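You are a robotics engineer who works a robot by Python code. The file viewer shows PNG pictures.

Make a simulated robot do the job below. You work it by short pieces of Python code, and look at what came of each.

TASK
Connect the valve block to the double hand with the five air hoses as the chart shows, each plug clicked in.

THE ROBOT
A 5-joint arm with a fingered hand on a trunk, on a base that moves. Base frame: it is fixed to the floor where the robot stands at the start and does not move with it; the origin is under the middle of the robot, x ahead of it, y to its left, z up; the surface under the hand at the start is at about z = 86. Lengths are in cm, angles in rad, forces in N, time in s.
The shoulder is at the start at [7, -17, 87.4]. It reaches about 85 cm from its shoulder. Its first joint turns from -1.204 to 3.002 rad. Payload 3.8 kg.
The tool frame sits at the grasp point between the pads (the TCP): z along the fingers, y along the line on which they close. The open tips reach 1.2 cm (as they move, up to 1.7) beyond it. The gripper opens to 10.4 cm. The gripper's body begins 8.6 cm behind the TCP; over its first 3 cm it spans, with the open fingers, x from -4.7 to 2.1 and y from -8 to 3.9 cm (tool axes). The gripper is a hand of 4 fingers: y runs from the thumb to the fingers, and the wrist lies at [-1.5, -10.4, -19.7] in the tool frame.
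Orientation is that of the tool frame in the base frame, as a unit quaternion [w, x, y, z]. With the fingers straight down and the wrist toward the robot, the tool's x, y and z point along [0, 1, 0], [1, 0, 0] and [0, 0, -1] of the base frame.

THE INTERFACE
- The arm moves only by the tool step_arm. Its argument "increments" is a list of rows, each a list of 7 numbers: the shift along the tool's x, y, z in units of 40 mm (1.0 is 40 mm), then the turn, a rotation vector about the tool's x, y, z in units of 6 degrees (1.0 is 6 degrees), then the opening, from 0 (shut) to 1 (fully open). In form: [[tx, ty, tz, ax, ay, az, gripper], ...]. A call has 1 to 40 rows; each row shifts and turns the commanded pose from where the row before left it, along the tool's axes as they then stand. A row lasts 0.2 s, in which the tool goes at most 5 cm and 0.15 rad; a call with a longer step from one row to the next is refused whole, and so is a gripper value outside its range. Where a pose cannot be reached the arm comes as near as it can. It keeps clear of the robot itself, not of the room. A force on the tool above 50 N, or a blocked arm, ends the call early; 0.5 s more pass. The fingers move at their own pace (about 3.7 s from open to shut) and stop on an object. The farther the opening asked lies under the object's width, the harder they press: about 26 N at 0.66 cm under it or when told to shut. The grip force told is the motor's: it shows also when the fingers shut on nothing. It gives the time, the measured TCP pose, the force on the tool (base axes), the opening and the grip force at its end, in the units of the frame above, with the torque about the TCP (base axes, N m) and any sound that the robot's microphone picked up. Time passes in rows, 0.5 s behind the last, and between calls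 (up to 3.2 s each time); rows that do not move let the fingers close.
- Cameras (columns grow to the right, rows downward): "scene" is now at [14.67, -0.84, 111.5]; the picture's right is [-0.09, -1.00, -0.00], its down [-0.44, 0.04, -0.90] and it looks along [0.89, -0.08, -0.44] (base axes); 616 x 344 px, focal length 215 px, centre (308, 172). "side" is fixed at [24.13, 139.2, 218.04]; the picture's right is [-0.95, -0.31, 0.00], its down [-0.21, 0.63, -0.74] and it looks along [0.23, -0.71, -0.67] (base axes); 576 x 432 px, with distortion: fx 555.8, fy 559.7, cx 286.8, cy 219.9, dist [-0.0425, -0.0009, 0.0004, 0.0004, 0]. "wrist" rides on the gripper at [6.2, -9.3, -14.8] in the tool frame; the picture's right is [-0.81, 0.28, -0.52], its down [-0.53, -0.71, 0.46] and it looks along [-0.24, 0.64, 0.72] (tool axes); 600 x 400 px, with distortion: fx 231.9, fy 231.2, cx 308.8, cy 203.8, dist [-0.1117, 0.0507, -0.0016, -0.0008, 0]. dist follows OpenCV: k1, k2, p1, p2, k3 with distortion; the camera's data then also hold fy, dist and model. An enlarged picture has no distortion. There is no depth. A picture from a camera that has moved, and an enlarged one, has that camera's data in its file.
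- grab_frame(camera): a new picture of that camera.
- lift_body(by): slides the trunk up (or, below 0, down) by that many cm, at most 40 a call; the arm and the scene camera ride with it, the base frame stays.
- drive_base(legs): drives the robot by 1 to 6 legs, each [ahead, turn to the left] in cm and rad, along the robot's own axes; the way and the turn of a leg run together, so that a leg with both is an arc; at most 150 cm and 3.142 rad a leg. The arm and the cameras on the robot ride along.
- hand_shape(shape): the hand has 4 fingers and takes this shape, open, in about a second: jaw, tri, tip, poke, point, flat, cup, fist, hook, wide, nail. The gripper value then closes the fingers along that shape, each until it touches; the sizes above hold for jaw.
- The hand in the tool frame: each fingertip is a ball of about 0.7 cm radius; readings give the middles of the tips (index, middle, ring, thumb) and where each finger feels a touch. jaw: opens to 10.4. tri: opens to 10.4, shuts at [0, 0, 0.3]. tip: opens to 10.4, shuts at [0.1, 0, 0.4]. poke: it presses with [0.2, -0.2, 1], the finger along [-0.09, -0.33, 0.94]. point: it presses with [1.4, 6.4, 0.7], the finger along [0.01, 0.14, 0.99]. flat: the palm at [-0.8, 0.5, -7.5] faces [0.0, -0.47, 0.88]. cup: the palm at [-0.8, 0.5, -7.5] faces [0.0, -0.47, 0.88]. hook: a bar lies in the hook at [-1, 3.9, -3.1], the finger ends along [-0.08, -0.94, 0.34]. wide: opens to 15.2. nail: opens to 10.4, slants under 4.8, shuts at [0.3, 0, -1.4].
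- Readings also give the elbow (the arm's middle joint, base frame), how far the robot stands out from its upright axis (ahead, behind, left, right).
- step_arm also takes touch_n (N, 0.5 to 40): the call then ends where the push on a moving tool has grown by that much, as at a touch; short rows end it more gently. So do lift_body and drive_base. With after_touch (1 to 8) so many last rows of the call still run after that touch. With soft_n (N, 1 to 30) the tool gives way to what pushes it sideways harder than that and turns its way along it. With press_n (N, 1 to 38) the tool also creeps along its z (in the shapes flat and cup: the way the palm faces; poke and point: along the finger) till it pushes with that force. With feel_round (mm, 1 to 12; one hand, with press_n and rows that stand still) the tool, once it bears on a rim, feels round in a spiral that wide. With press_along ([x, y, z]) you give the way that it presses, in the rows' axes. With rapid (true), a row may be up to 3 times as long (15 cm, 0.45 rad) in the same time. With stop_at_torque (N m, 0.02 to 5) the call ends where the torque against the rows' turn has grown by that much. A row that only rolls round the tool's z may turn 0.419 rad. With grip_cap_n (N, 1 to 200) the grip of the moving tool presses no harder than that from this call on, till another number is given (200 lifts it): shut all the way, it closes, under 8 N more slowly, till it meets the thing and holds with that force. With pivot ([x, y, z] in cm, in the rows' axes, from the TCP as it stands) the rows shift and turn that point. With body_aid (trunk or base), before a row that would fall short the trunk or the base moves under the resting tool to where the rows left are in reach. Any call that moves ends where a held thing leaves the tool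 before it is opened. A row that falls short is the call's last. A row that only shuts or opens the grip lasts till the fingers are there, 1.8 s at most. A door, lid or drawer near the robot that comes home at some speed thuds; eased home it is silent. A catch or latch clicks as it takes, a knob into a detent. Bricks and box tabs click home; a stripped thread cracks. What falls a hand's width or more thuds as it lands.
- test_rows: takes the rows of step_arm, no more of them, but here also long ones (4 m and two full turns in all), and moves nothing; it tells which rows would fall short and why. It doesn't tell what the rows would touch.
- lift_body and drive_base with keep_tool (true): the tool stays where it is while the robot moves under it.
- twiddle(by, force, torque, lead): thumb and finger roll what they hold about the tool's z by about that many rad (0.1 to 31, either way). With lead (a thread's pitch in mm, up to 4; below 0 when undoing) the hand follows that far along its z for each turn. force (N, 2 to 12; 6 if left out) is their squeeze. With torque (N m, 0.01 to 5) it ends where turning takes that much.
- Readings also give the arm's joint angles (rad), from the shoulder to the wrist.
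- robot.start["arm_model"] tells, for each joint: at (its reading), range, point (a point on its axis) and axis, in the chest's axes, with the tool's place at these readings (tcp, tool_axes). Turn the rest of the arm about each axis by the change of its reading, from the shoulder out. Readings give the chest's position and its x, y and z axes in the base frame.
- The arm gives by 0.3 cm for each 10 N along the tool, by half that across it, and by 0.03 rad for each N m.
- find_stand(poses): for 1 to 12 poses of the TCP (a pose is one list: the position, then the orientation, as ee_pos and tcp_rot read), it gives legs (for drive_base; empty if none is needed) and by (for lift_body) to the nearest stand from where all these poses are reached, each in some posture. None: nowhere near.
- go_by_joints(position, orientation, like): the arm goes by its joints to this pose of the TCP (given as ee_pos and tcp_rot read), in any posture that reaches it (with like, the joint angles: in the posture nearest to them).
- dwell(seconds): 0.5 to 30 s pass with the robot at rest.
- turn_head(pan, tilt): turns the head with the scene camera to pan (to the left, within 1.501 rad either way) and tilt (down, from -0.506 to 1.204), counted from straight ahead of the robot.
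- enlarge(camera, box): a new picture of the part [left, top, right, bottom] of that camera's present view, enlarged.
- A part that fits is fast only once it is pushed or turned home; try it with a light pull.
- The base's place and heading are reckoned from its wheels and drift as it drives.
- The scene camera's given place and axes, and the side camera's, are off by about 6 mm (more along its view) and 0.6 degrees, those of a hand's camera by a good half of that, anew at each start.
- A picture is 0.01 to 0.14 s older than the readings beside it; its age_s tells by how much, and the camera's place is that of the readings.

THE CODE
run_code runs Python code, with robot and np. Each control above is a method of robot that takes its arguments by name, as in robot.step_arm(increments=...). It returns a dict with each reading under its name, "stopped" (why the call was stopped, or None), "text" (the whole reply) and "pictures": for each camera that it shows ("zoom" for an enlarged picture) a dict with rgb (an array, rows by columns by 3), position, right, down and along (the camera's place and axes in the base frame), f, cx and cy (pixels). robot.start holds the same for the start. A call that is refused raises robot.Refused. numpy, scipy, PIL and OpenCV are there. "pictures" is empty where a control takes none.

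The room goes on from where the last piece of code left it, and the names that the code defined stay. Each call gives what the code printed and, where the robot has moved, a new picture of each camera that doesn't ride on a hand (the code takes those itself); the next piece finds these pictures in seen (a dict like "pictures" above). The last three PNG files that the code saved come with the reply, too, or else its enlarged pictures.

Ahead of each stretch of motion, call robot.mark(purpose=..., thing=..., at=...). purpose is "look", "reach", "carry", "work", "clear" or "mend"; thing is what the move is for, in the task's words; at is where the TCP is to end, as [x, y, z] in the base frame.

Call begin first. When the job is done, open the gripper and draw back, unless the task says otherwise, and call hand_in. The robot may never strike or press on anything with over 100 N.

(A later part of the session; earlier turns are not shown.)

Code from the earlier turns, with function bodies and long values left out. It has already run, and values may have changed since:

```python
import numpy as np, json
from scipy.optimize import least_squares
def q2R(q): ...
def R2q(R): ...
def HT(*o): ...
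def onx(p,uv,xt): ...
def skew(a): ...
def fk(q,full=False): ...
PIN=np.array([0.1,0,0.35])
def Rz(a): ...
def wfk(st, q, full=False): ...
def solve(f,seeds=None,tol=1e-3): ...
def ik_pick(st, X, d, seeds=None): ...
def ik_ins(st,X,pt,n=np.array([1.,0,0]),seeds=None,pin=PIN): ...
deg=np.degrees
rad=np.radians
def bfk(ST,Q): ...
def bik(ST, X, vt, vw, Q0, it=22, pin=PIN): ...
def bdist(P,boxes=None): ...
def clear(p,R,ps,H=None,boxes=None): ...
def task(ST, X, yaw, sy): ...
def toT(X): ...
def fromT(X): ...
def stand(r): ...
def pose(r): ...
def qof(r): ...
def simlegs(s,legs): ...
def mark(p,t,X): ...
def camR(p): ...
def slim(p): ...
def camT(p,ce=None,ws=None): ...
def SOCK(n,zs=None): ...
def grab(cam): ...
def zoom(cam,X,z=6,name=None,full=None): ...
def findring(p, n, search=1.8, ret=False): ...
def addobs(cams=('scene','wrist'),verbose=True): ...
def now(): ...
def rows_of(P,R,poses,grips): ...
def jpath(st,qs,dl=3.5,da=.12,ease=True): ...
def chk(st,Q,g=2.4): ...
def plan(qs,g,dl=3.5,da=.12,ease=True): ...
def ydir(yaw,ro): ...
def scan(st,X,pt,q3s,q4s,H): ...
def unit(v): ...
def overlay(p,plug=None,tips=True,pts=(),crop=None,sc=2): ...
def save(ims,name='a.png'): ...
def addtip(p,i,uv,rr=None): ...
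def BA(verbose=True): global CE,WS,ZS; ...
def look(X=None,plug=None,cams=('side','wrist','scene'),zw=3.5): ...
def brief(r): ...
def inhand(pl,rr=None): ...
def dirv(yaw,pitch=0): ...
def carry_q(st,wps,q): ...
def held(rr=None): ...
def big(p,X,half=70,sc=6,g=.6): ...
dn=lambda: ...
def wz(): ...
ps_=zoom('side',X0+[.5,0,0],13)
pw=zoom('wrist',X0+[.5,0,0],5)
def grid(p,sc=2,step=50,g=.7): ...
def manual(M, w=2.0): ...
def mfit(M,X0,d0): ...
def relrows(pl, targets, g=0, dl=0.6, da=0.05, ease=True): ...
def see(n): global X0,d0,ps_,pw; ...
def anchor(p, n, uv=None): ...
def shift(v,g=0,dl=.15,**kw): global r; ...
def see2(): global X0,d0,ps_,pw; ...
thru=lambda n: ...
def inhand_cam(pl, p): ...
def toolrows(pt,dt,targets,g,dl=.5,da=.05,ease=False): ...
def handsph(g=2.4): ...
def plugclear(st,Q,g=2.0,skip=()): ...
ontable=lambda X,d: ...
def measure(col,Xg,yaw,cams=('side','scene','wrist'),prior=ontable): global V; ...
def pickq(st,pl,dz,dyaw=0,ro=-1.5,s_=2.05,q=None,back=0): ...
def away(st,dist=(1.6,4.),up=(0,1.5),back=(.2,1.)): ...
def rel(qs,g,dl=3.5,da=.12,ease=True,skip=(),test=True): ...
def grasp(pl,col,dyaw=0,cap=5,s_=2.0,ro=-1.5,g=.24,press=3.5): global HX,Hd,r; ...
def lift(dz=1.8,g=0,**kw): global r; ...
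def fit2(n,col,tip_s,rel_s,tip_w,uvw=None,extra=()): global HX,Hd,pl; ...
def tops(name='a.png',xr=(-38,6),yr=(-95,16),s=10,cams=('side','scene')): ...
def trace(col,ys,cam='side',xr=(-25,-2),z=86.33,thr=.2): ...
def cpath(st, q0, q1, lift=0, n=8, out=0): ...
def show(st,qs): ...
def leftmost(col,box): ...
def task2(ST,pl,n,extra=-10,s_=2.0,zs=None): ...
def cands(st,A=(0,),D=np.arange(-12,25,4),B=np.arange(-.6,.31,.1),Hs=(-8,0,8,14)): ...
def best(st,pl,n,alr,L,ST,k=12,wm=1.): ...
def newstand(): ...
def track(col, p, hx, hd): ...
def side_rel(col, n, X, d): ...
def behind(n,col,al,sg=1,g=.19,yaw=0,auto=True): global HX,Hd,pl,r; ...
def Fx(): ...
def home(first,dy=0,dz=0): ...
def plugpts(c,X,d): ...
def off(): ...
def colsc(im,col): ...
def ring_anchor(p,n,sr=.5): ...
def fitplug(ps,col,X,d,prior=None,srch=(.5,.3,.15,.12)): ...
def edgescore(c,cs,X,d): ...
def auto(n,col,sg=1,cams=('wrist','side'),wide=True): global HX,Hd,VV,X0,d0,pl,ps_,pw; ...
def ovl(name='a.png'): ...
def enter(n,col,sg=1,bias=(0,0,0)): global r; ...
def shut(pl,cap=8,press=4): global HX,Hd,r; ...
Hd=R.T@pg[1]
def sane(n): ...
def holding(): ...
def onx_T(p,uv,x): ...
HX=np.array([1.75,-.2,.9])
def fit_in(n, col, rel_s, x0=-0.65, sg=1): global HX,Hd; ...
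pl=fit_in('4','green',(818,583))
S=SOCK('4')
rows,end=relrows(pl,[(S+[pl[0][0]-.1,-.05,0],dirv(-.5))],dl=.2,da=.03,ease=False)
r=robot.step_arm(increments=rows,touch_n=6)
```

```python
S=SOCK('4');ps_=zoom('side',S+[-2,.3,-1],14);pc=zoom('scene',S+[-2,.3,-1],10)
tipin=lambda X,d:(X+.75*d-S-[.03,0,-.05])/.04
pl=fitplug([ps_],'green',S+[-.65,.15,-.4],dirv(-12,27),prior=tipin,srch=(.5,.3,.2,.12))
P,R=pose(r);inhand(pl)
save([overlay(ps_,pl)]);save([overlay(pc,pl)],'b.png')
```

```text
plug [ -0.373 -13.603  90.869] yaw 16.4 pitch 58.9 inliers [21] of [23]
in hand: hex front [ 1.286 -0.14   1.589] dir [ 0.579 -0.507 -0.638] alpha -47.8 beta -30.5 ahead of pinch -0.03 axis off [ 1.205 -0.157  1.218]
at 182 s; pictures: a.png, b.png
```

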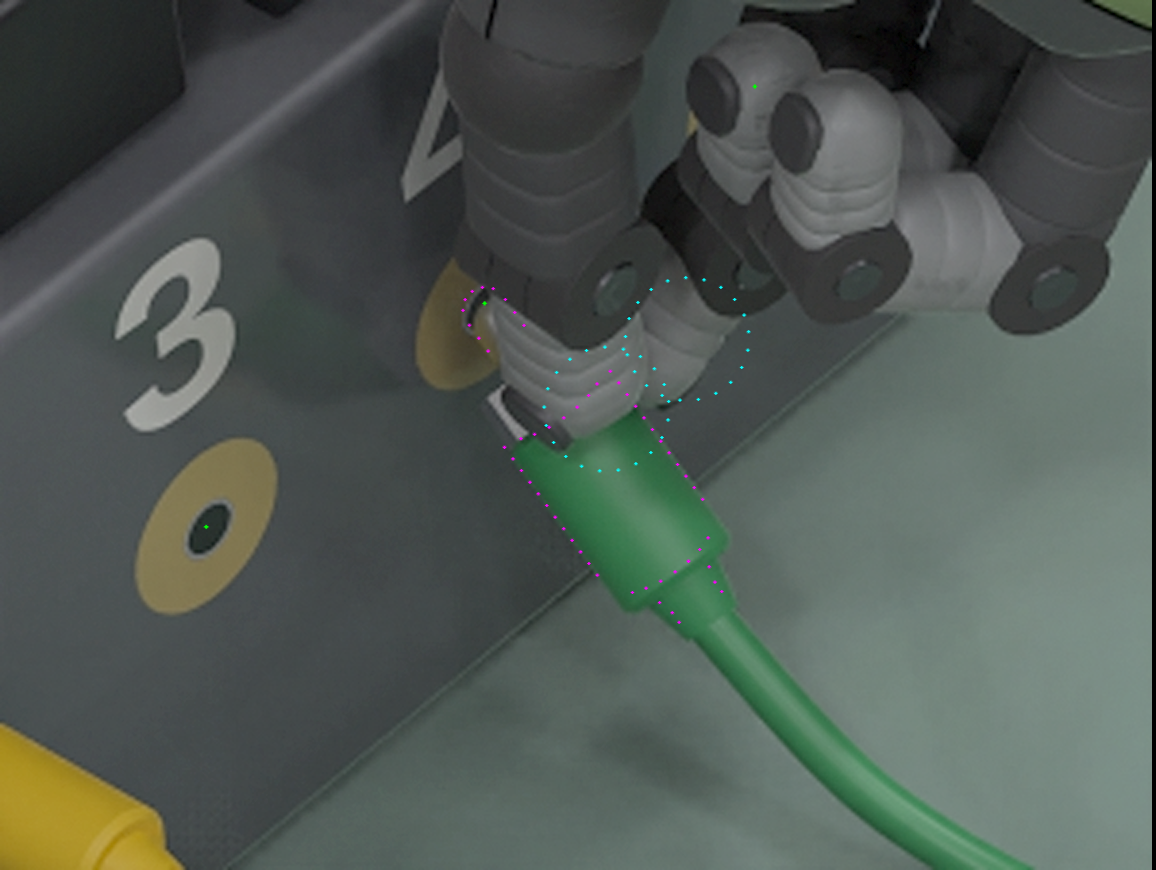

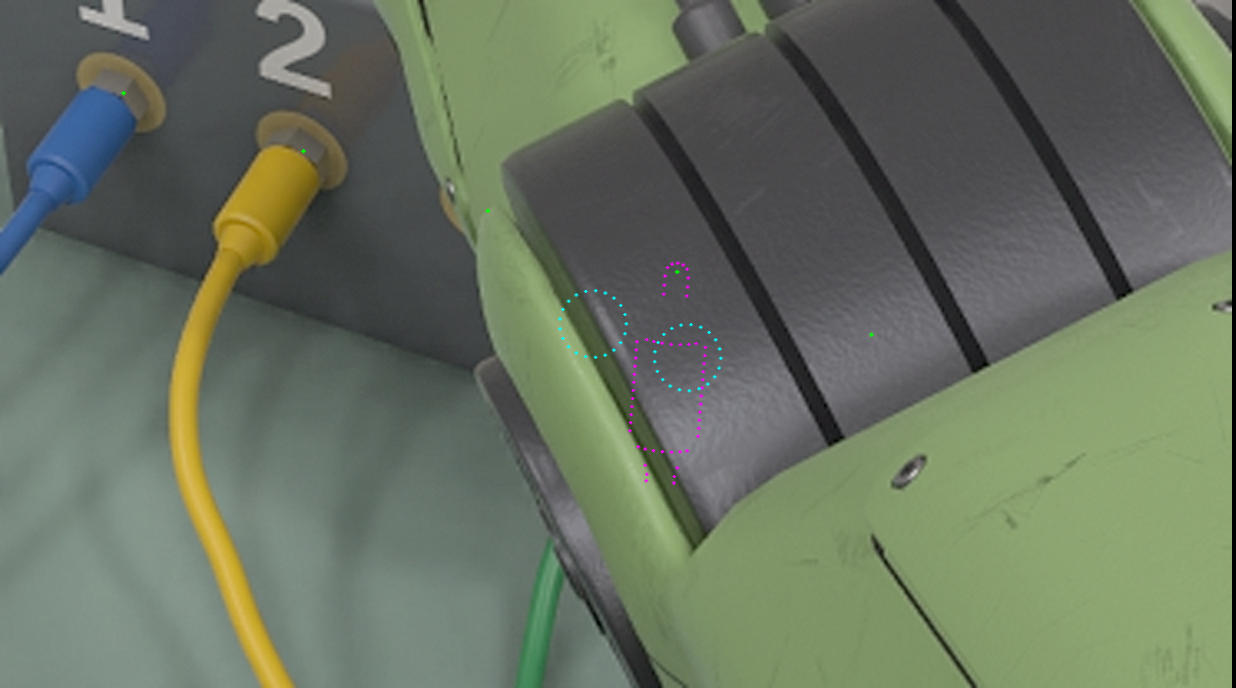

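```python
v=unit(S-camT(ps_)['position']);fm=manual([(ps_,-3.55,(712,625))],.3)
pl=fitplug([ps_],'green',S+[-.7,0,-.4],dirv(-3,28),prior=lambda X,d:np.r_[.5*tipin(X,d),fm(X,d),np.full(30,(d@v-.1)/.1)],srch=(.4,.3,.25))
st=stand(r);a=rad(18);dt=np.array([np.cos(a),0,np.sin(a)]);wt=np.array([-np.sin(a),0,np.cos(a)])
q,c=ik_ins(st,pl[0]-1.9*pl[1]+[-.25,-.3,0],dt,pl[1],[np.array([.4,.45,1.2,-1.3,2.6])],pin=PIN+1.7*wt);R=wfk(st,q)[1];print(q,c,deg(np.arcsin(-R[2,1])))
q2,c=ik_ins(st,pl[0]-1.9*pl[1],dt,pl[1],[q],pin=PIN);print(q2,c,chk(st,[q2]))
qs=cpath(st,qof(r),q,.4,n=5,out=.4);show(st,[qof(r)]+qs)
rows=rel(qs,.24,dl=.6,da=.08)
```

```text
plug [ -0.736 -13.41   90.985] yaw -6.0 pitch 33.4 inliers [27] of [30]
[ 0.108  0.591  1.451 -1.083  2.99 ] 6.0730905769898875 43.4311565157173
[ 0.128  0.571  1.349 -0.902  2.99 ] 5.242538805619825 [0.1, 0.46, 3.88]
[[-1.7, -14.0, 91.7], [-2.0, -14.1, 91.7], [-2.2, -14.2, 91.8], [-2.3, -14.3, 91.7], [-2.3, -14.4, 91.5], [-2.3, -14.6, 91.2]]
16 rows; clear [0.76, 0.85, 3.68] {} every row is in reach
at 182 s; pictures: scene, side
```

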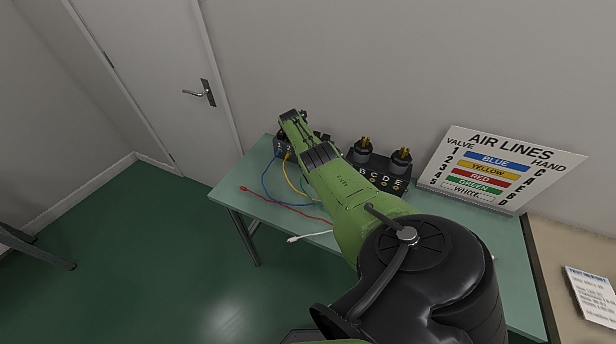

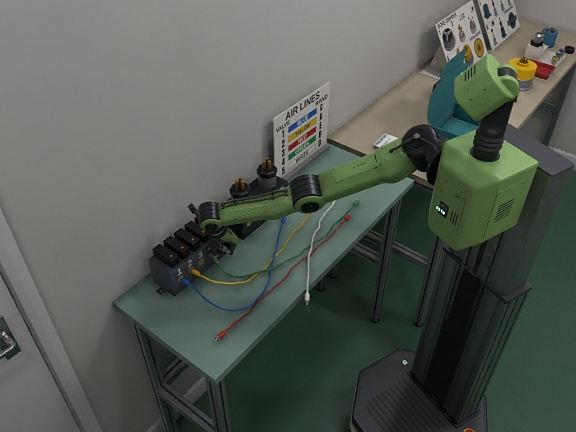

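```python
for al in(0,4,8,12):
    a=rad(al);dt=np.array([np.cos(a),0,np.sin(a)])
    q2,c=ik_ins(st,pl[0]-1.9*pl[1],dt,pl[1],[np.array([.4,.45,1.2,-1.3,2.6])],pin=PIN);print(al,q2,c,chk(st,[q2]),deg(np.arcsin(-wfk(st,q2)[1][2,1])))
a=rad(4);dt=np.array([np.cos(a),0,np.sin(a)]);wt=np.array([-np.sin(a),0,np.cos(a)]);dd=dirv(-3,32)
q,c=ik_ins(st,pl[0]-1.75*pl[1],dt,dd,[np.array([.4,.45,1.2,-1.3,2.6])],pin=PIN+1.7*wt);print(q,c)
qs=cpath(st,qof(r),q,.25,n=5,out=.1);show(st,[qof(r)]+qs)
rows=rel(qs,.25,dl=.6,da=.08)
if c<.01:
    mark('mend','green air hose plug',wfk(st,q)[0])
    r=robot.step_arm(increments=[[0]*6+[.25]]+rows);brief(r)
    ps_=zoom('side',S+[-2,.3,-1],14);pw=zoom('wrist',S+[-1.5,0,-.8],4.5);e=ring_anchor(pw,'4')
    pl=fitplug([ps_,pw],'green',*pl,prior=lambda X,d:.3*tipin(X,d),srch=(.5,.3,.2,.12));inhand_cam(pl,pw)
    save([overlay(ps_,pl)]);save([overlay(pw,pl)],'b.png')
```

```text
0 [ 0.295  0.525  1.302 -1.309  2.774] 1.6939709418852372e-28 [1.04, 1.45, 5.43] 35.044759695973255
4 [ 0.209  0.544  1.356 -1.163  2.865] 7.347391922958195e-28 [0.94, 1.36, 5.64] 39.76635717721896
8 [ 0.111  0.57   1.381 -0.938  2.978] 9.3676739555537e-23 [0.82, 0.46, 3.96] 45.88540555407611
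12 [ 0.112  0.572  1.369 -0.909  2.99 ] 0.7454594319835361 [0.54, 0.42, 3.82] 46.68495023655284
[ 0.235  0.548  1.405 -1.343  2.807] 2.9073450519660314e-25
[[-1.7, -14.0, 91.7], [-2.0, -14.1, 91.7], [-2.2, -14.1, 91.6], [-2.5, -14.2, 91.5], [-2.7, -14.3, 91.3], [-2.9, -14.4, 91.1]]
13 rows; clear [0.75, 0.83, 3.6] {} every row is in reach
stop  | pinch [ -3.215 -13.938  91.122] q [ 0.237  0.543  1.407 -1.339  2.81 ] h 135.43 F [-0.3  0.4  0.2] gap 2.68 grip 0.1 {}
anchor wrist [0.13  0.29  0.124]
plug [ -0.767 -13.478  91.136] yaw -0.7 pitch 31.5 inliers [20, 33] of [24, 36]
in hand: hex front [1.916 0.668 1.642] dir [ 0.995 -0.025  0.099] alpha 5.7 beta -1.4 ahead of pinch 1.92 axis off [-0.092  0.716  1.102]
at 187 s; pictures: scene, side, a.png, b.png
```

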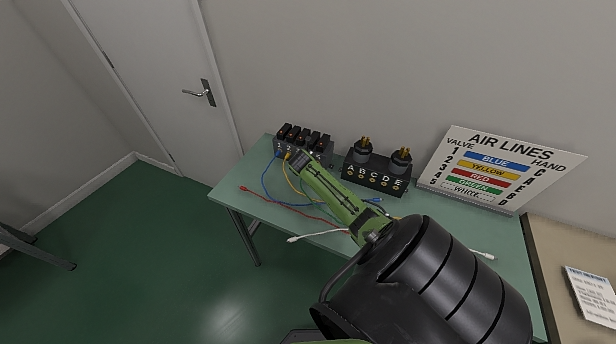

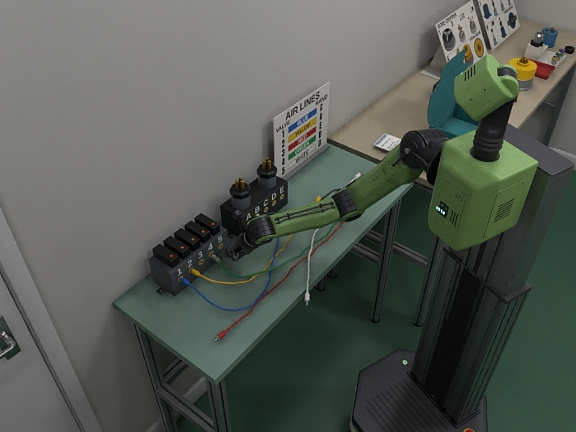

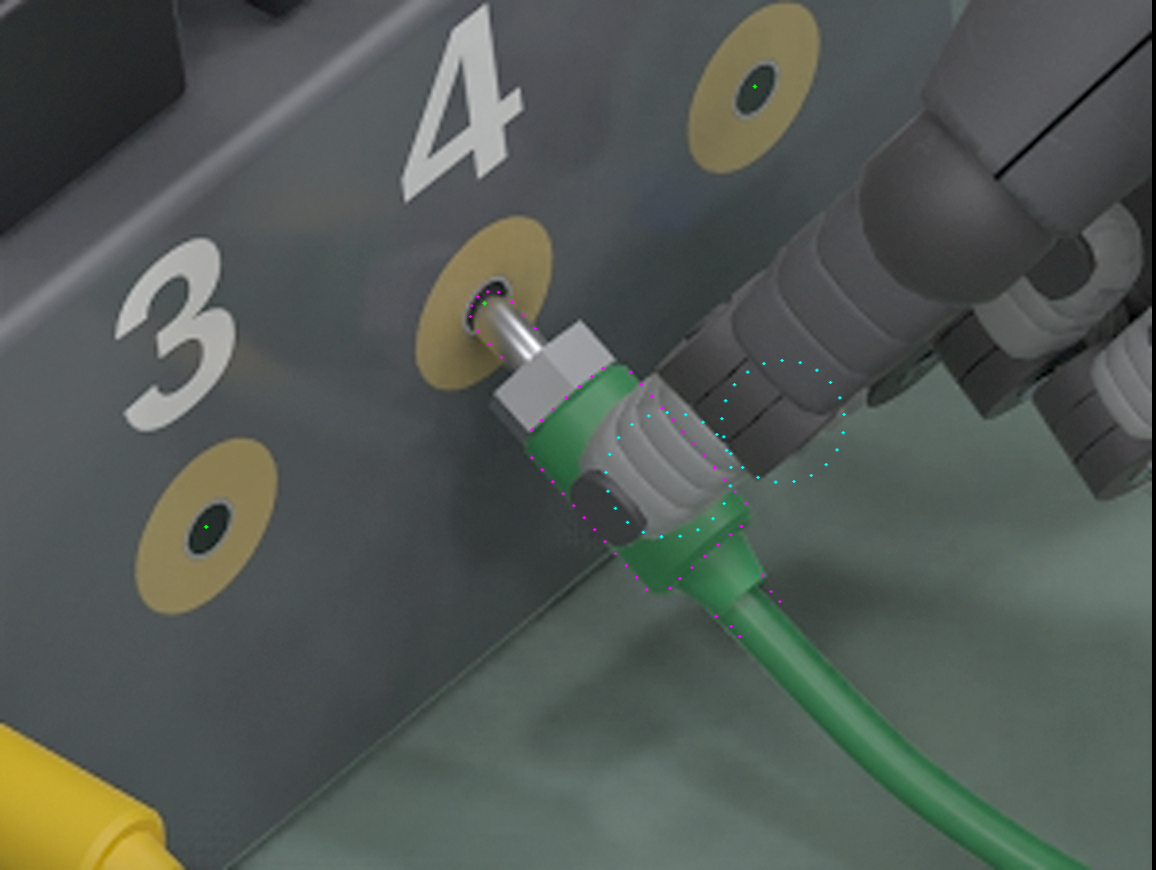

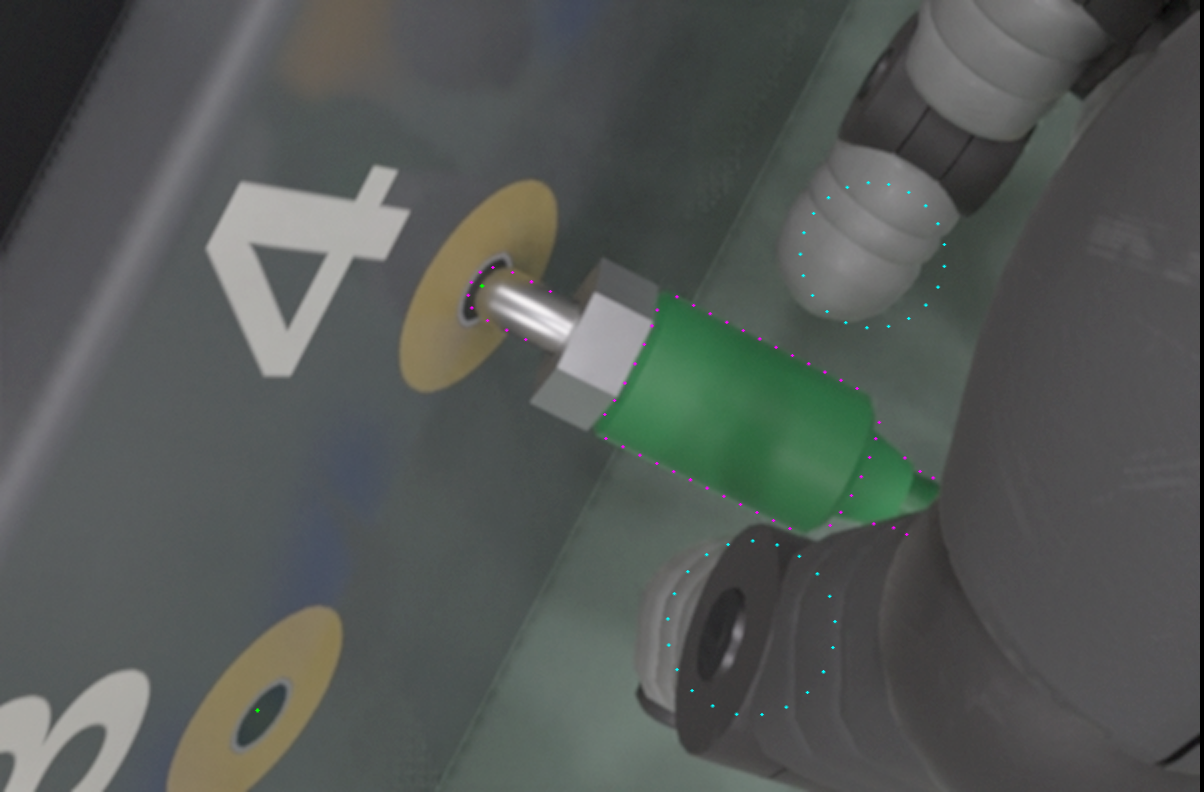

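```python
hx,hd=inhand_cam(pl,pw);HX,Hd=hx,hd;X,d=held();P,R=pose(r)
a=np.arctan2(hd[2],hd[0]);dt=np.array([np.cos(a),0,np.sin(a)]);wt=np.array([-np.sin(a),0,np.cos(a)]);pt=np.array([.08,-.03,.33])
Xb=X-2.0*d
rows,end=toolrows(pt,hd,[(Xb-.8*R@wt,d),(Xb,d)],.25,dl=.35)
mark('mend','green air hose plug',end)
r=robot.step_arm(increments=rows,touch_n=3);brief(r)
ps_=zoom('side',S+[-2,.3,-1],14);pw=zoom('wrist',S+[-1.5,0,-.8],4.5);e=ring_anchor(pw,'4')
pl=fitplug([ps_,pw],'green',*pl,prior=lambda X,d:.3*tipin(X,d),srch=(.3,.2,.12));hx,hd=inhand_cam(pl,pw)
P,R=pose(r);T_=[P+e+R@np.array(r['fingertips'][i]) for i in(0,3)]
save([overlay(p,pl,pts=T_,tips=False,crop=pl[0]-1.5*pl[1]) for p in(ps_,pw)])
```

```text
in hand: hex front [1.916 0.668 1.642] dir [ 0.995 -0.025  0.099] alpha 5.7 beta -1.4 ahead of pinch 1.92 axis off [-0.092  0.716  1.102]
to [ 0.25   0.537  1.344 -1.28   2.805] 5 rows [1.27, 1.63, 5.62]
stop  | pinch [ -2.492 -13.582  89.995] q [ 0.244  0.539  1.346 -1.272  2.803] h 135.43 F [-1.  -0.4  0.2] gap 2.68 grip 0.2 {}
anchor wrist [0.197 0.3   0.16 ]
plug [ -0.753 -13.488  91.145] yaw -0.8 pitch 33.2 inliers [14, 28] of [19, 30]
in hand: hex front [1.942 0.079 0.377] dir [ 0.996 -0.037  0.075] alpha 4.3 beta -2.1 ahead of pinch 1.83 axis off [ 0.014  0.147 -0.11 ]
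at 188 s; pictures: scene, side, a.png
```

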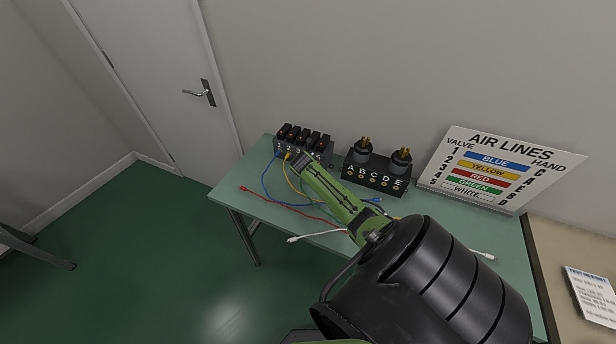

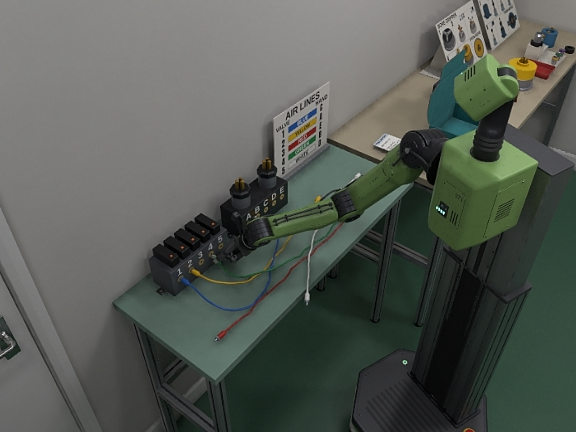

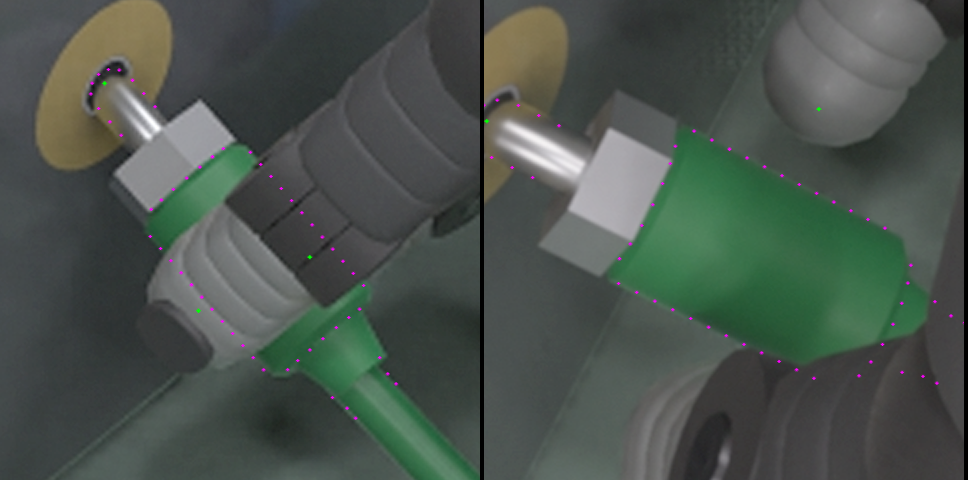

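```python
HX,Hd=hx,hd;st=stand(r)
carry_q(st,[(S-e+[-1,0,0],-1,0),(S-e+[-.2,0,0],-1,0),(S-e+[-.2,0,0],-6,0)],np.array([.7,.45,.9,-1.7,2.6]))
r=robot.step_arm(increments=[[0]*6+[0]]*2,grip_cap_n=8);brief(r);print(r['fingertips'])
ps_=zoom('side',S+[-2,.3,-1],14);pw=zoom('wrist',S+[-1.5,0,-.8],4.5);e=ring_anchor(pw,'4')
pl=fitplug([ps_,pw],'green',*pl,prior=lambda X,d:.1*tipin(X,d),srch=(.3,.2,.12));hx,hd=inhand_cam(pl,pw);HX,Hd=inhand(pl)
if holding() and abs(hx[2]-.45)<.35:
    tip0=pl[0]+.75*pl[1];tg=[]
    for t in(.33,.66,1):
        d=dirv(-1,deg(np.arcsin(pl[1][2]))*(1-t)+1.5*t);tg.append((tip0+(S+[-.5,0,0]-tip0)*t-.75*d,d))
    rows,end=relrows(pl,tg,dl=.4,da=.08)
    mark('mend','green air hose plug into valve 4',end)
    r=robot.step_arm(increments=rows);brief(r)
see('4')
```

```text
(array([ -1.197, -13.8  ,  91.437]), -1, 0) [ 0.993  0.492  0.329 -1.592  2.421] c=0.000 roll 18 [2.03, 1.77, 3.19]
   (array([ -0.397, -13.8  ,  91.437]), -1, 0) [ 1.007  0.501  0.3   -1.557  2.412] c=0.032 roll 19 [1.38, 1.14, 2.64]
   (array([ -0.397, -13.8  ,  91.437]), -6, 0) [ 1.01   0.495  0.3   -1.569  2.5  ] c=0.239 roll 19 [1.43, 1.35, 3.24]
stop  | pinch [ -2.516 -13.602  90.005] q [ 0.244  0.539  1.347 -1.274  2.805] h 135.43 F [ 0.4  0.  -0.5] gap 1.17 grip 7.9 {'mean force': [0.03, 0.27, 0.26], 'touch': [[0.21, 0.74, 0.32], None, None, [0.05, -0.6, 0.22]]}
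[[0.01, 1.3, 0.4], [-0.83, -0.3, -5.23], [-2.56, -0.64, -6.16], [0.06, -1.14, 0.31]]
anchor wrist [0.179 0.289 0.151]
plug [ -0.75  -13.625  91.319] yaw 5.7 pitch 42.1 inliers [11, 23] of [13, 25]
in hand: hex front [2.088 0.065 0.234] dir [ 0.978 -0.209  0.016] alpha 1.0 beta -12.0 ahead of pinch 1.93 axis off [ 0.102  0.467 -0.147]
in hand: hex front [ 2.293 -0.18   0.425] dir [ 0.978 -0.209  0.016] alpha 1.0 beta -12.0 ahead of pinch 2.18 axis off [0.058 0.276 0.039]
Traceback (most recent call last):
  File "code91", line 10, in <module>
    rows,end=relrows(pl,tg,dl=.4,da=.08)
             ~~~~~~~^^^^^^^^^^^^^^^^^^^^
  File "code37", line 6, in relrows
    assert c<.02,('no reach',c,q)
           ^^^^^
AssertionError: ('no reach', np.float64(1.5759229077002583), array([ 1.02 ,  0.482,  0.3  , -1.647,  2.538]))
at 190 s; pictures: scene, side, 584_zoom.png, 586_zoom.png
```

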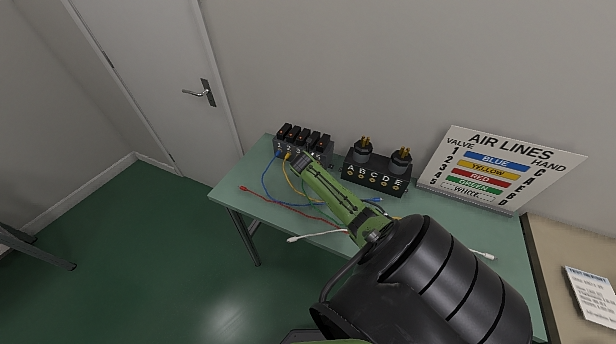

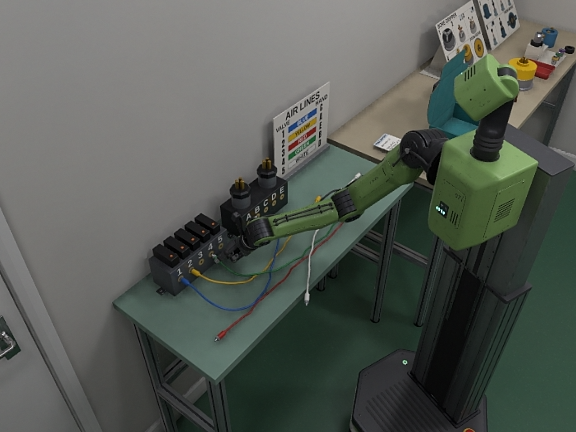

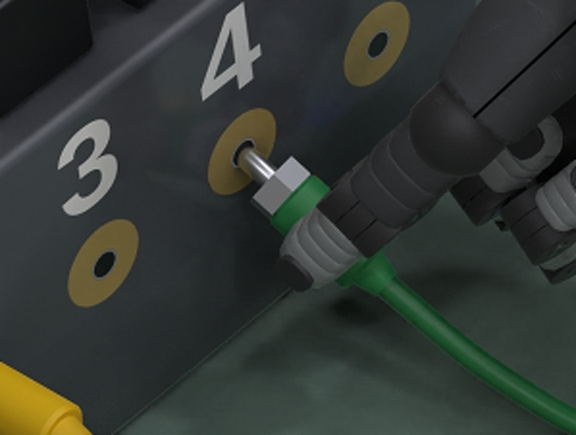

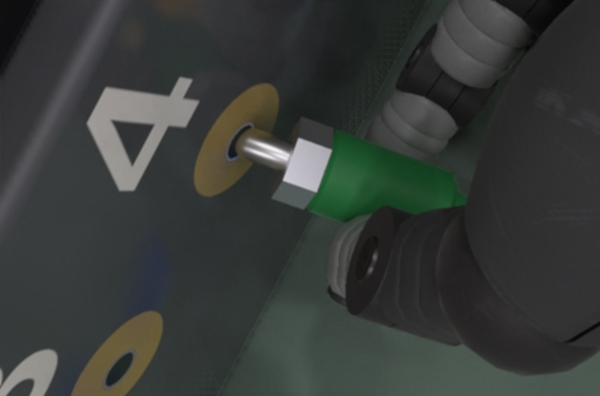

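```python
P,R=pose(r);pt=np.array([.1,.08,.2]);Xc=P+e+R@pt;rho=np.linalg.norm(S-Xc);d0=(S-Xc)/rho;print(Xc,rho,d0,R.T@d0)
p0=deg(np.arcsin(d0[2]));y0=deg(np.arctan2(d0[1],d0[0]));hd0=R.T@d0;hd1=np.array([np.cos(rad(20)),0,np.sin(rad(20))])
st=stand(r);q=qof(r);Pf,Rf=wfk(st,q);o_=Pf+Rf@pt-Xc;Q=[]
for t in np.linspace(0,1,11)[1:]:
    d=dirv(y0*(1-t)-1*t,p0*(1-t));q,c=ik_ins(st,S-(rho-.08-.2*t)*d+o_,unit(hd0*(1-t)+hd1*t),d,[q],pin=pt);Q.append(q)
print(q,c,chk(st,Q,1.3))
rows=rows_of(Pf,Rf,[wfk(st,q) for q in Q],[0]*10);print(robot.test_rows(increments=rows)['text'].split('\n')[0])
mark('mend','green air hose plug into valve 4',wfk(st,q)[0])
r=robot.step_arm(increments=rows,press_n=2.5,press_along=[.97,0,.24],grip_cap_n=6.5);brief(r);print(r['fingertips'])
Hd=hd1;HX=pt+1.9*Hd;see('4')
```

```text
[ -2.383 -13.472  90.196] 2.764852904108141 [ 0.862 -0.01   0.507] [ 0.993 -0.01   0.114]
[ 0.646  0.486  0.931 -1.679  2.665] 1.2822562553811329e-27 [1.3, 1.72, 5.33]
every row is in reach
stop  | pinch [ -2.786 -13.858  91.288] q [ 0.644  0.485  0.939 -1.686  2.662] h 135.43 F [-1.  -0.1 -1.7] gap 1.22 grip 6.0 {'touch': [[0.16, 0.78, 0.3], None, None, [0.09, -0.66, 0.36]]}
[[0.01, 1.3, 0.4], [-0.82, -0.18, -5.92], [-2.49, -0.39, -6.64], [0.06, -1.14, 0.31]]
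[ -0.939 -14.007  91.379] [ 1.    -0.011 -0.004] (array([229.787, 206.93 ]), array([-0.001, -0.006]), np.float64(1.109803192774018), 51) None
at 192 s; pictures: scene, side, a.png, b.png
```

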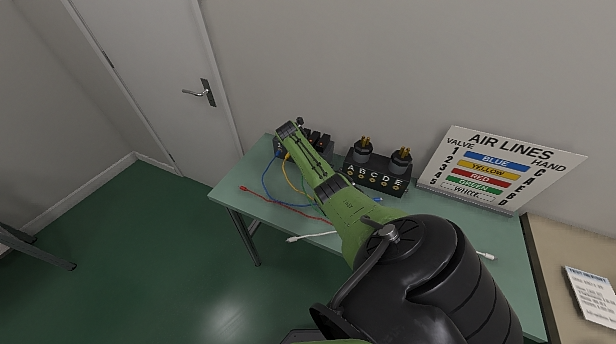

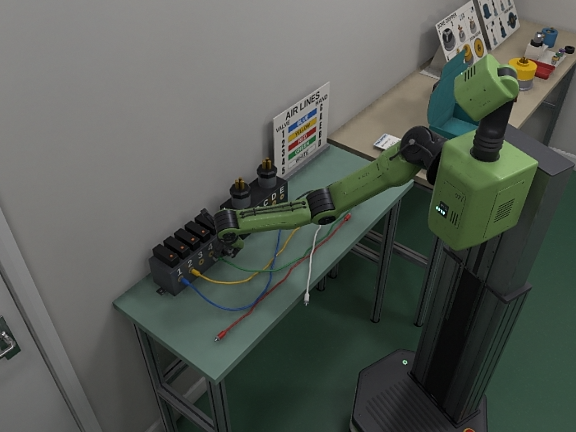

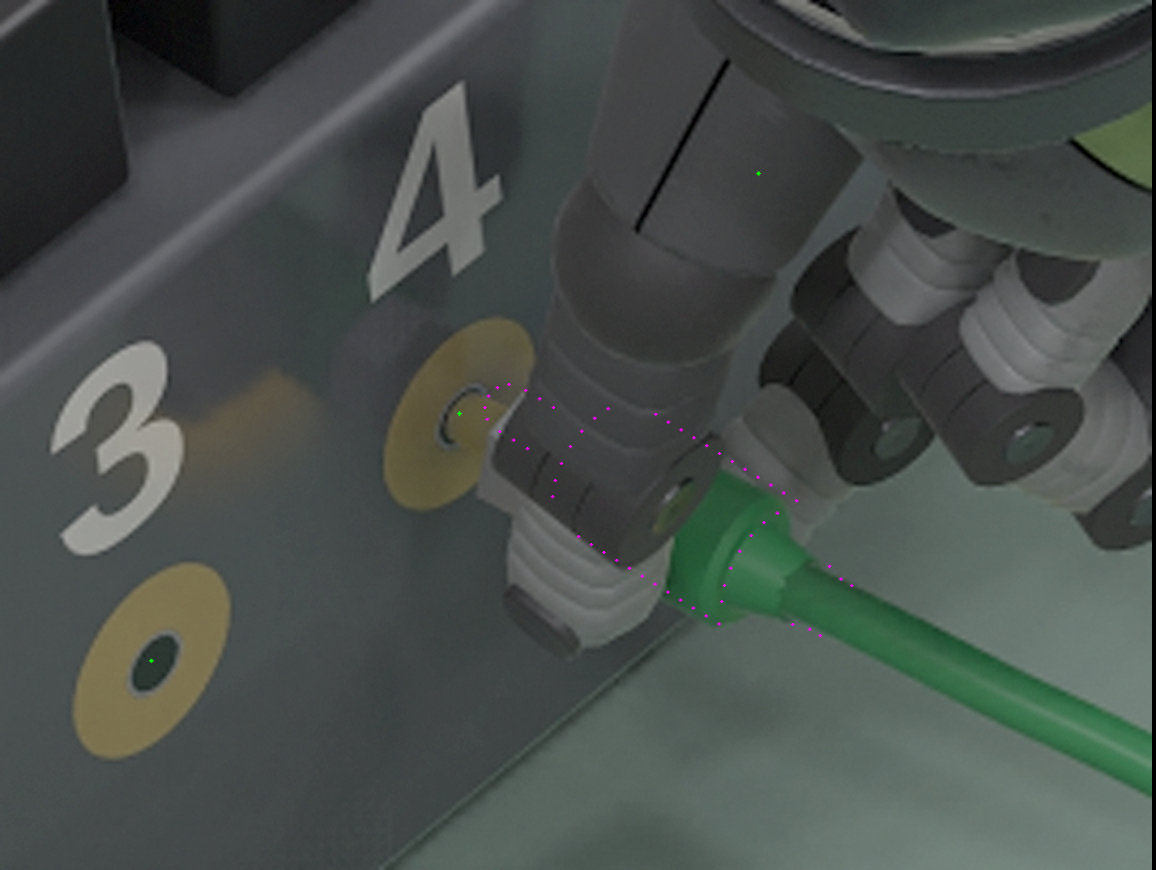

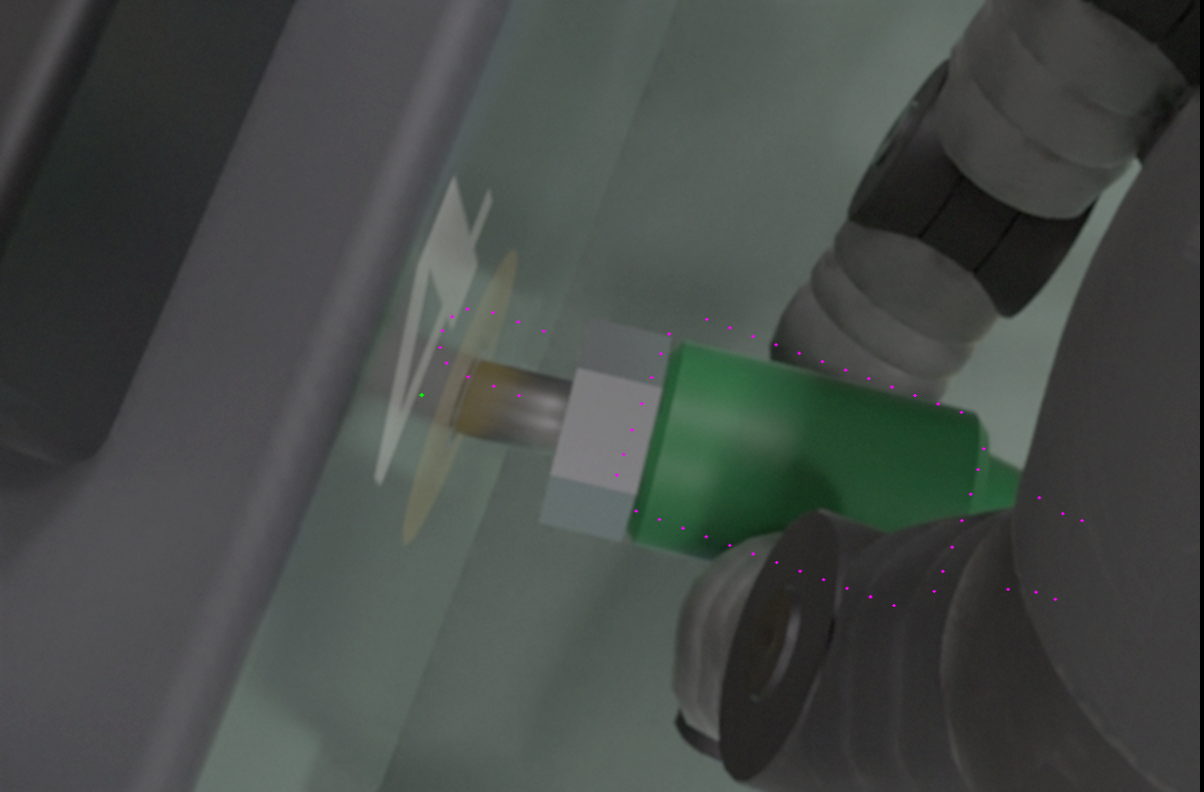

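```python
import time
print(brief(r))
```

```text
stop  | pinch [ -2.786 -13.858  91.288] q [ 0.644  0.485  0.939 -1.686  2.662] h 135.43 F [-1.  -0.1 -1.7] gap 1.22 grip 6.0 {'touch': [[0.16, 0.78, 0.3], None, None, [0.09, -0.66, 0.36]]}
None
at 192 s; pictures: none, as the robot has not moved
```

```python
see('4')
pl=fit_in('4','green',(795,583));print(pl,held())
save([overlay(ps_,pl,tips=False)]);save([overlay(pw,held(),tips=False)],'b.png')
```

```text
[ -0.939 -14.007  91.379] [ 1.    -0.011 -0.004] (array([229.759, 206.94 ]), array([ 0.   , -0.005]), np.float64(1.1089775504537016), 51) None
plug [ -1.064 -13.744  91.267] yaw 5.3 pitch 0.2 inliers [22] of [22]
hex at -0.85 yaw 5.4 pitch 1.0 [-0.  0.  0.]
(array([ -0.846, -13.58 ,  91.582]), array([0.995, 0.094, 0.018])) (array([ -1.064, -13.744,  91.267]), array([0.996, 0.093, 0.004]))
at 192 s; pictures: a.png, b.png
```

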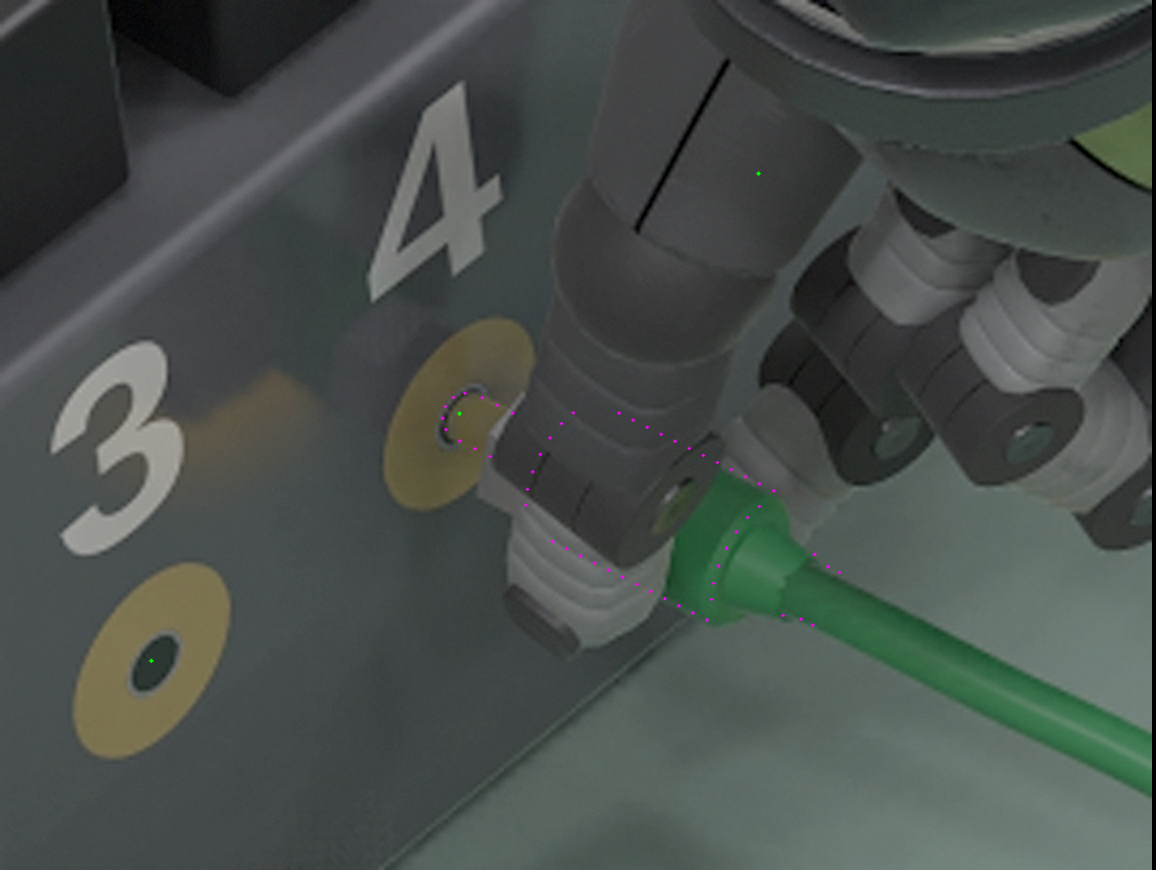

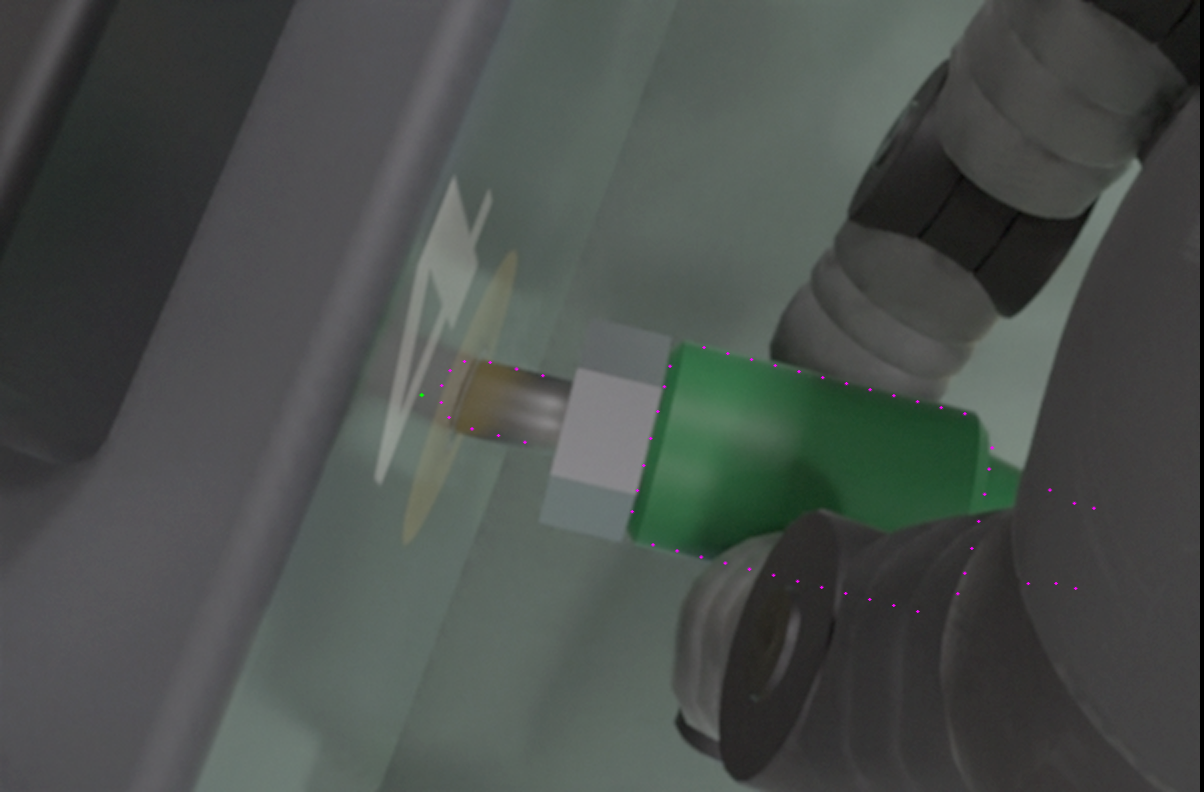

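```python
S=SOCK('4')
mark('work','green air hose plug into valve 4',S+[-2.4,0,0])
dd=dirv(-.5,0)
rows,end=relrows(pl,[(S-.83*dd+[0,.04,0],dd),(S-.55*dd+[0,.04,0],dd),(S-.05*dd+[0,.04,0],dd)],dl=.15,da=.035,ease=False)
r=robot.step_arm(increments=rows,touch_n=6,grip_cap_n=12);brief(r)
see('4')
```

```text
to [ 0.726  0.482  0.802 -1.658  2.733] 9 rows [1.07, 1.48, 4.91]
stop stopped in row 9: the force on the tool changed by as much as was asked; the commanded pose now lies on the row's line, as far along as the tool got | pinch [ -2.513 -13.498  91.254] q [ 0.714  0.478  0.824 -1.679  2.74 ] h 135.36 F [-3.4  0.7 -1.2] gap 1.17 grip 12.3 {'touch': [[0.07, 0.91, 0.31], None, None, [0.03, -0.59, 0.28]]}
[ -0.79  -13.575  91.196] [ 1.    -0.018 -0.017] None None
at 195 s; pictures: scene, side, a.png, b.png
```

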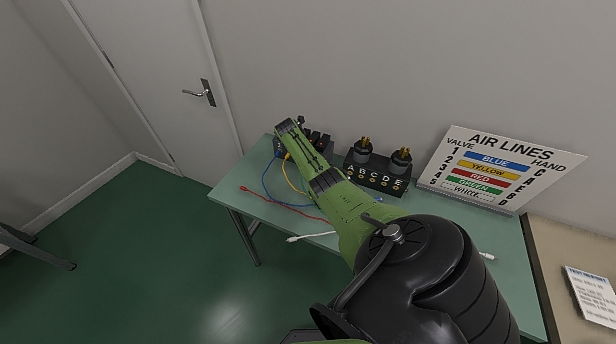

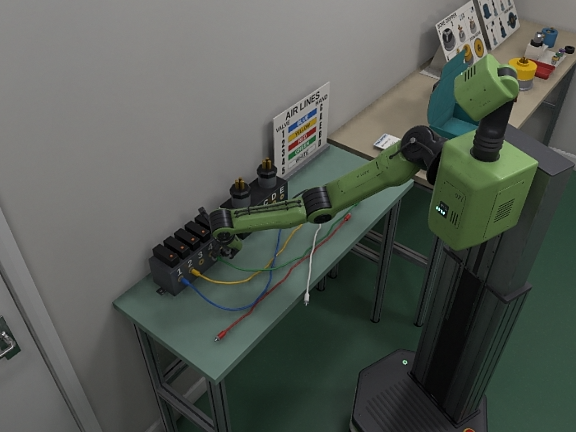

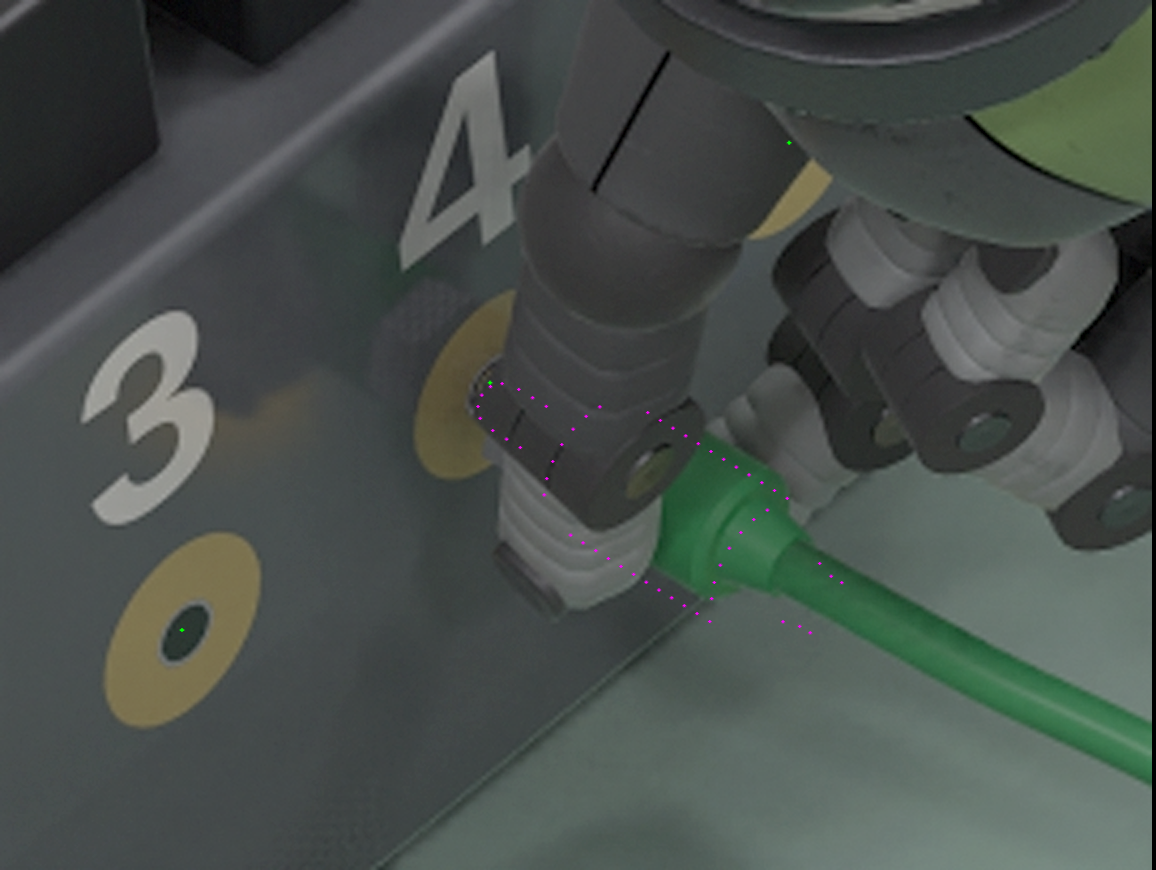

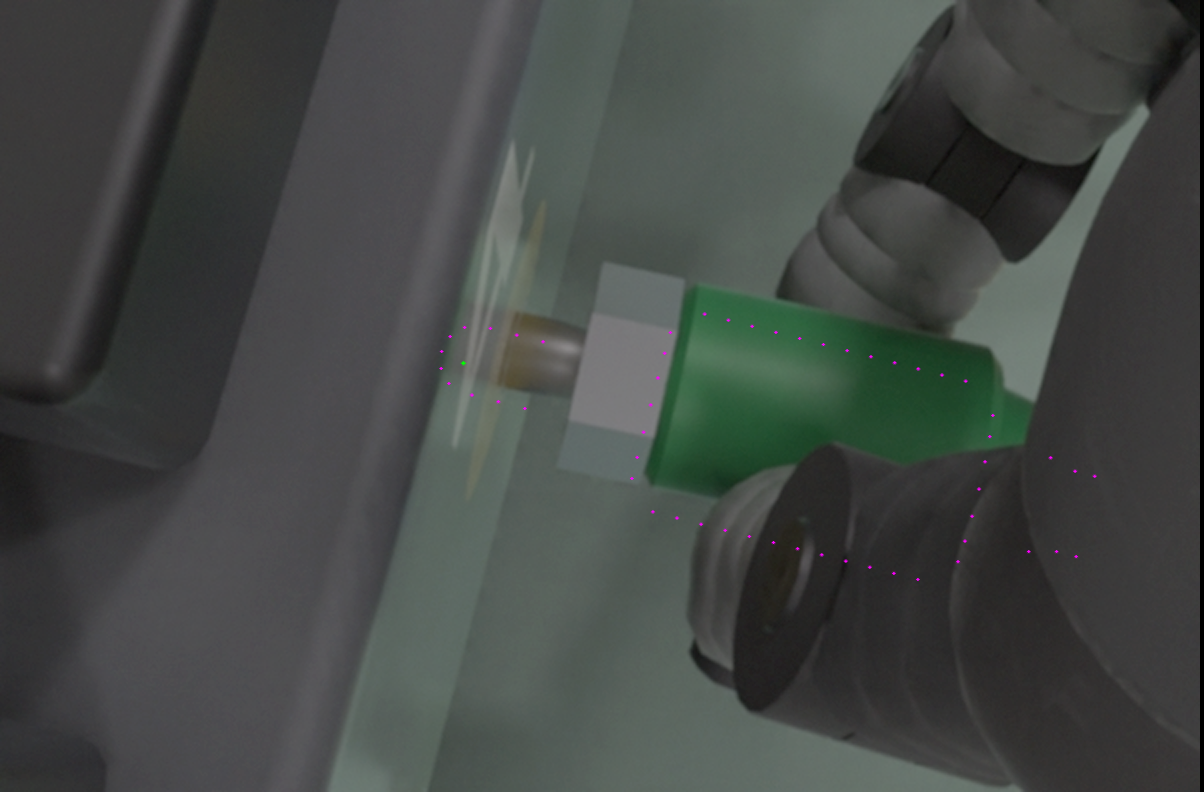

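```python
pl=fit_in('4','green',(790,564));print(pl,held())
```

```text
plug [ -0.858 -13.763  91.184] yaw 0.4 pitch -0.6 inliers [21] of [22]
hex at -0.68 yaw 0.6 pitch 0.7 [ 0.  0. -0.]
(array([ -0.68 , -13.507,  91.589]), array([1.   , 0.01 , 0.012])) (array([ -0.858, -13.763,  91.184]), array([ 1.   ,  0.008, -0.011]))
at 195 s; pictures: none, as the robot has not moved
```

```python
shift([.55,0,0],dl=.09,touch_n=6.5,grip_cap_n=13)
see('4')
```

```text
to [ 0.731  0.483  0.79  -1.657  2.732] 7 rows [1.18, 1.58, 4.99]
stop  | pinch [ -2.349 -13.45   91.435] q [ 0.723  0.478  0.806 -1.665  2.737] h 135.35 F [-9.6 -0.5 -1.1] gap 1.25 grip 13.4 {'touch': [[0.05, 0.96, 0.22], None, None, [-0.11, -0.66, 0.15]]}
[ -0.693 -13.71   91.367] [ 1.     0.01  -0.009] None None
at 196 s; pictures: scene, side, a.png, b.png
```

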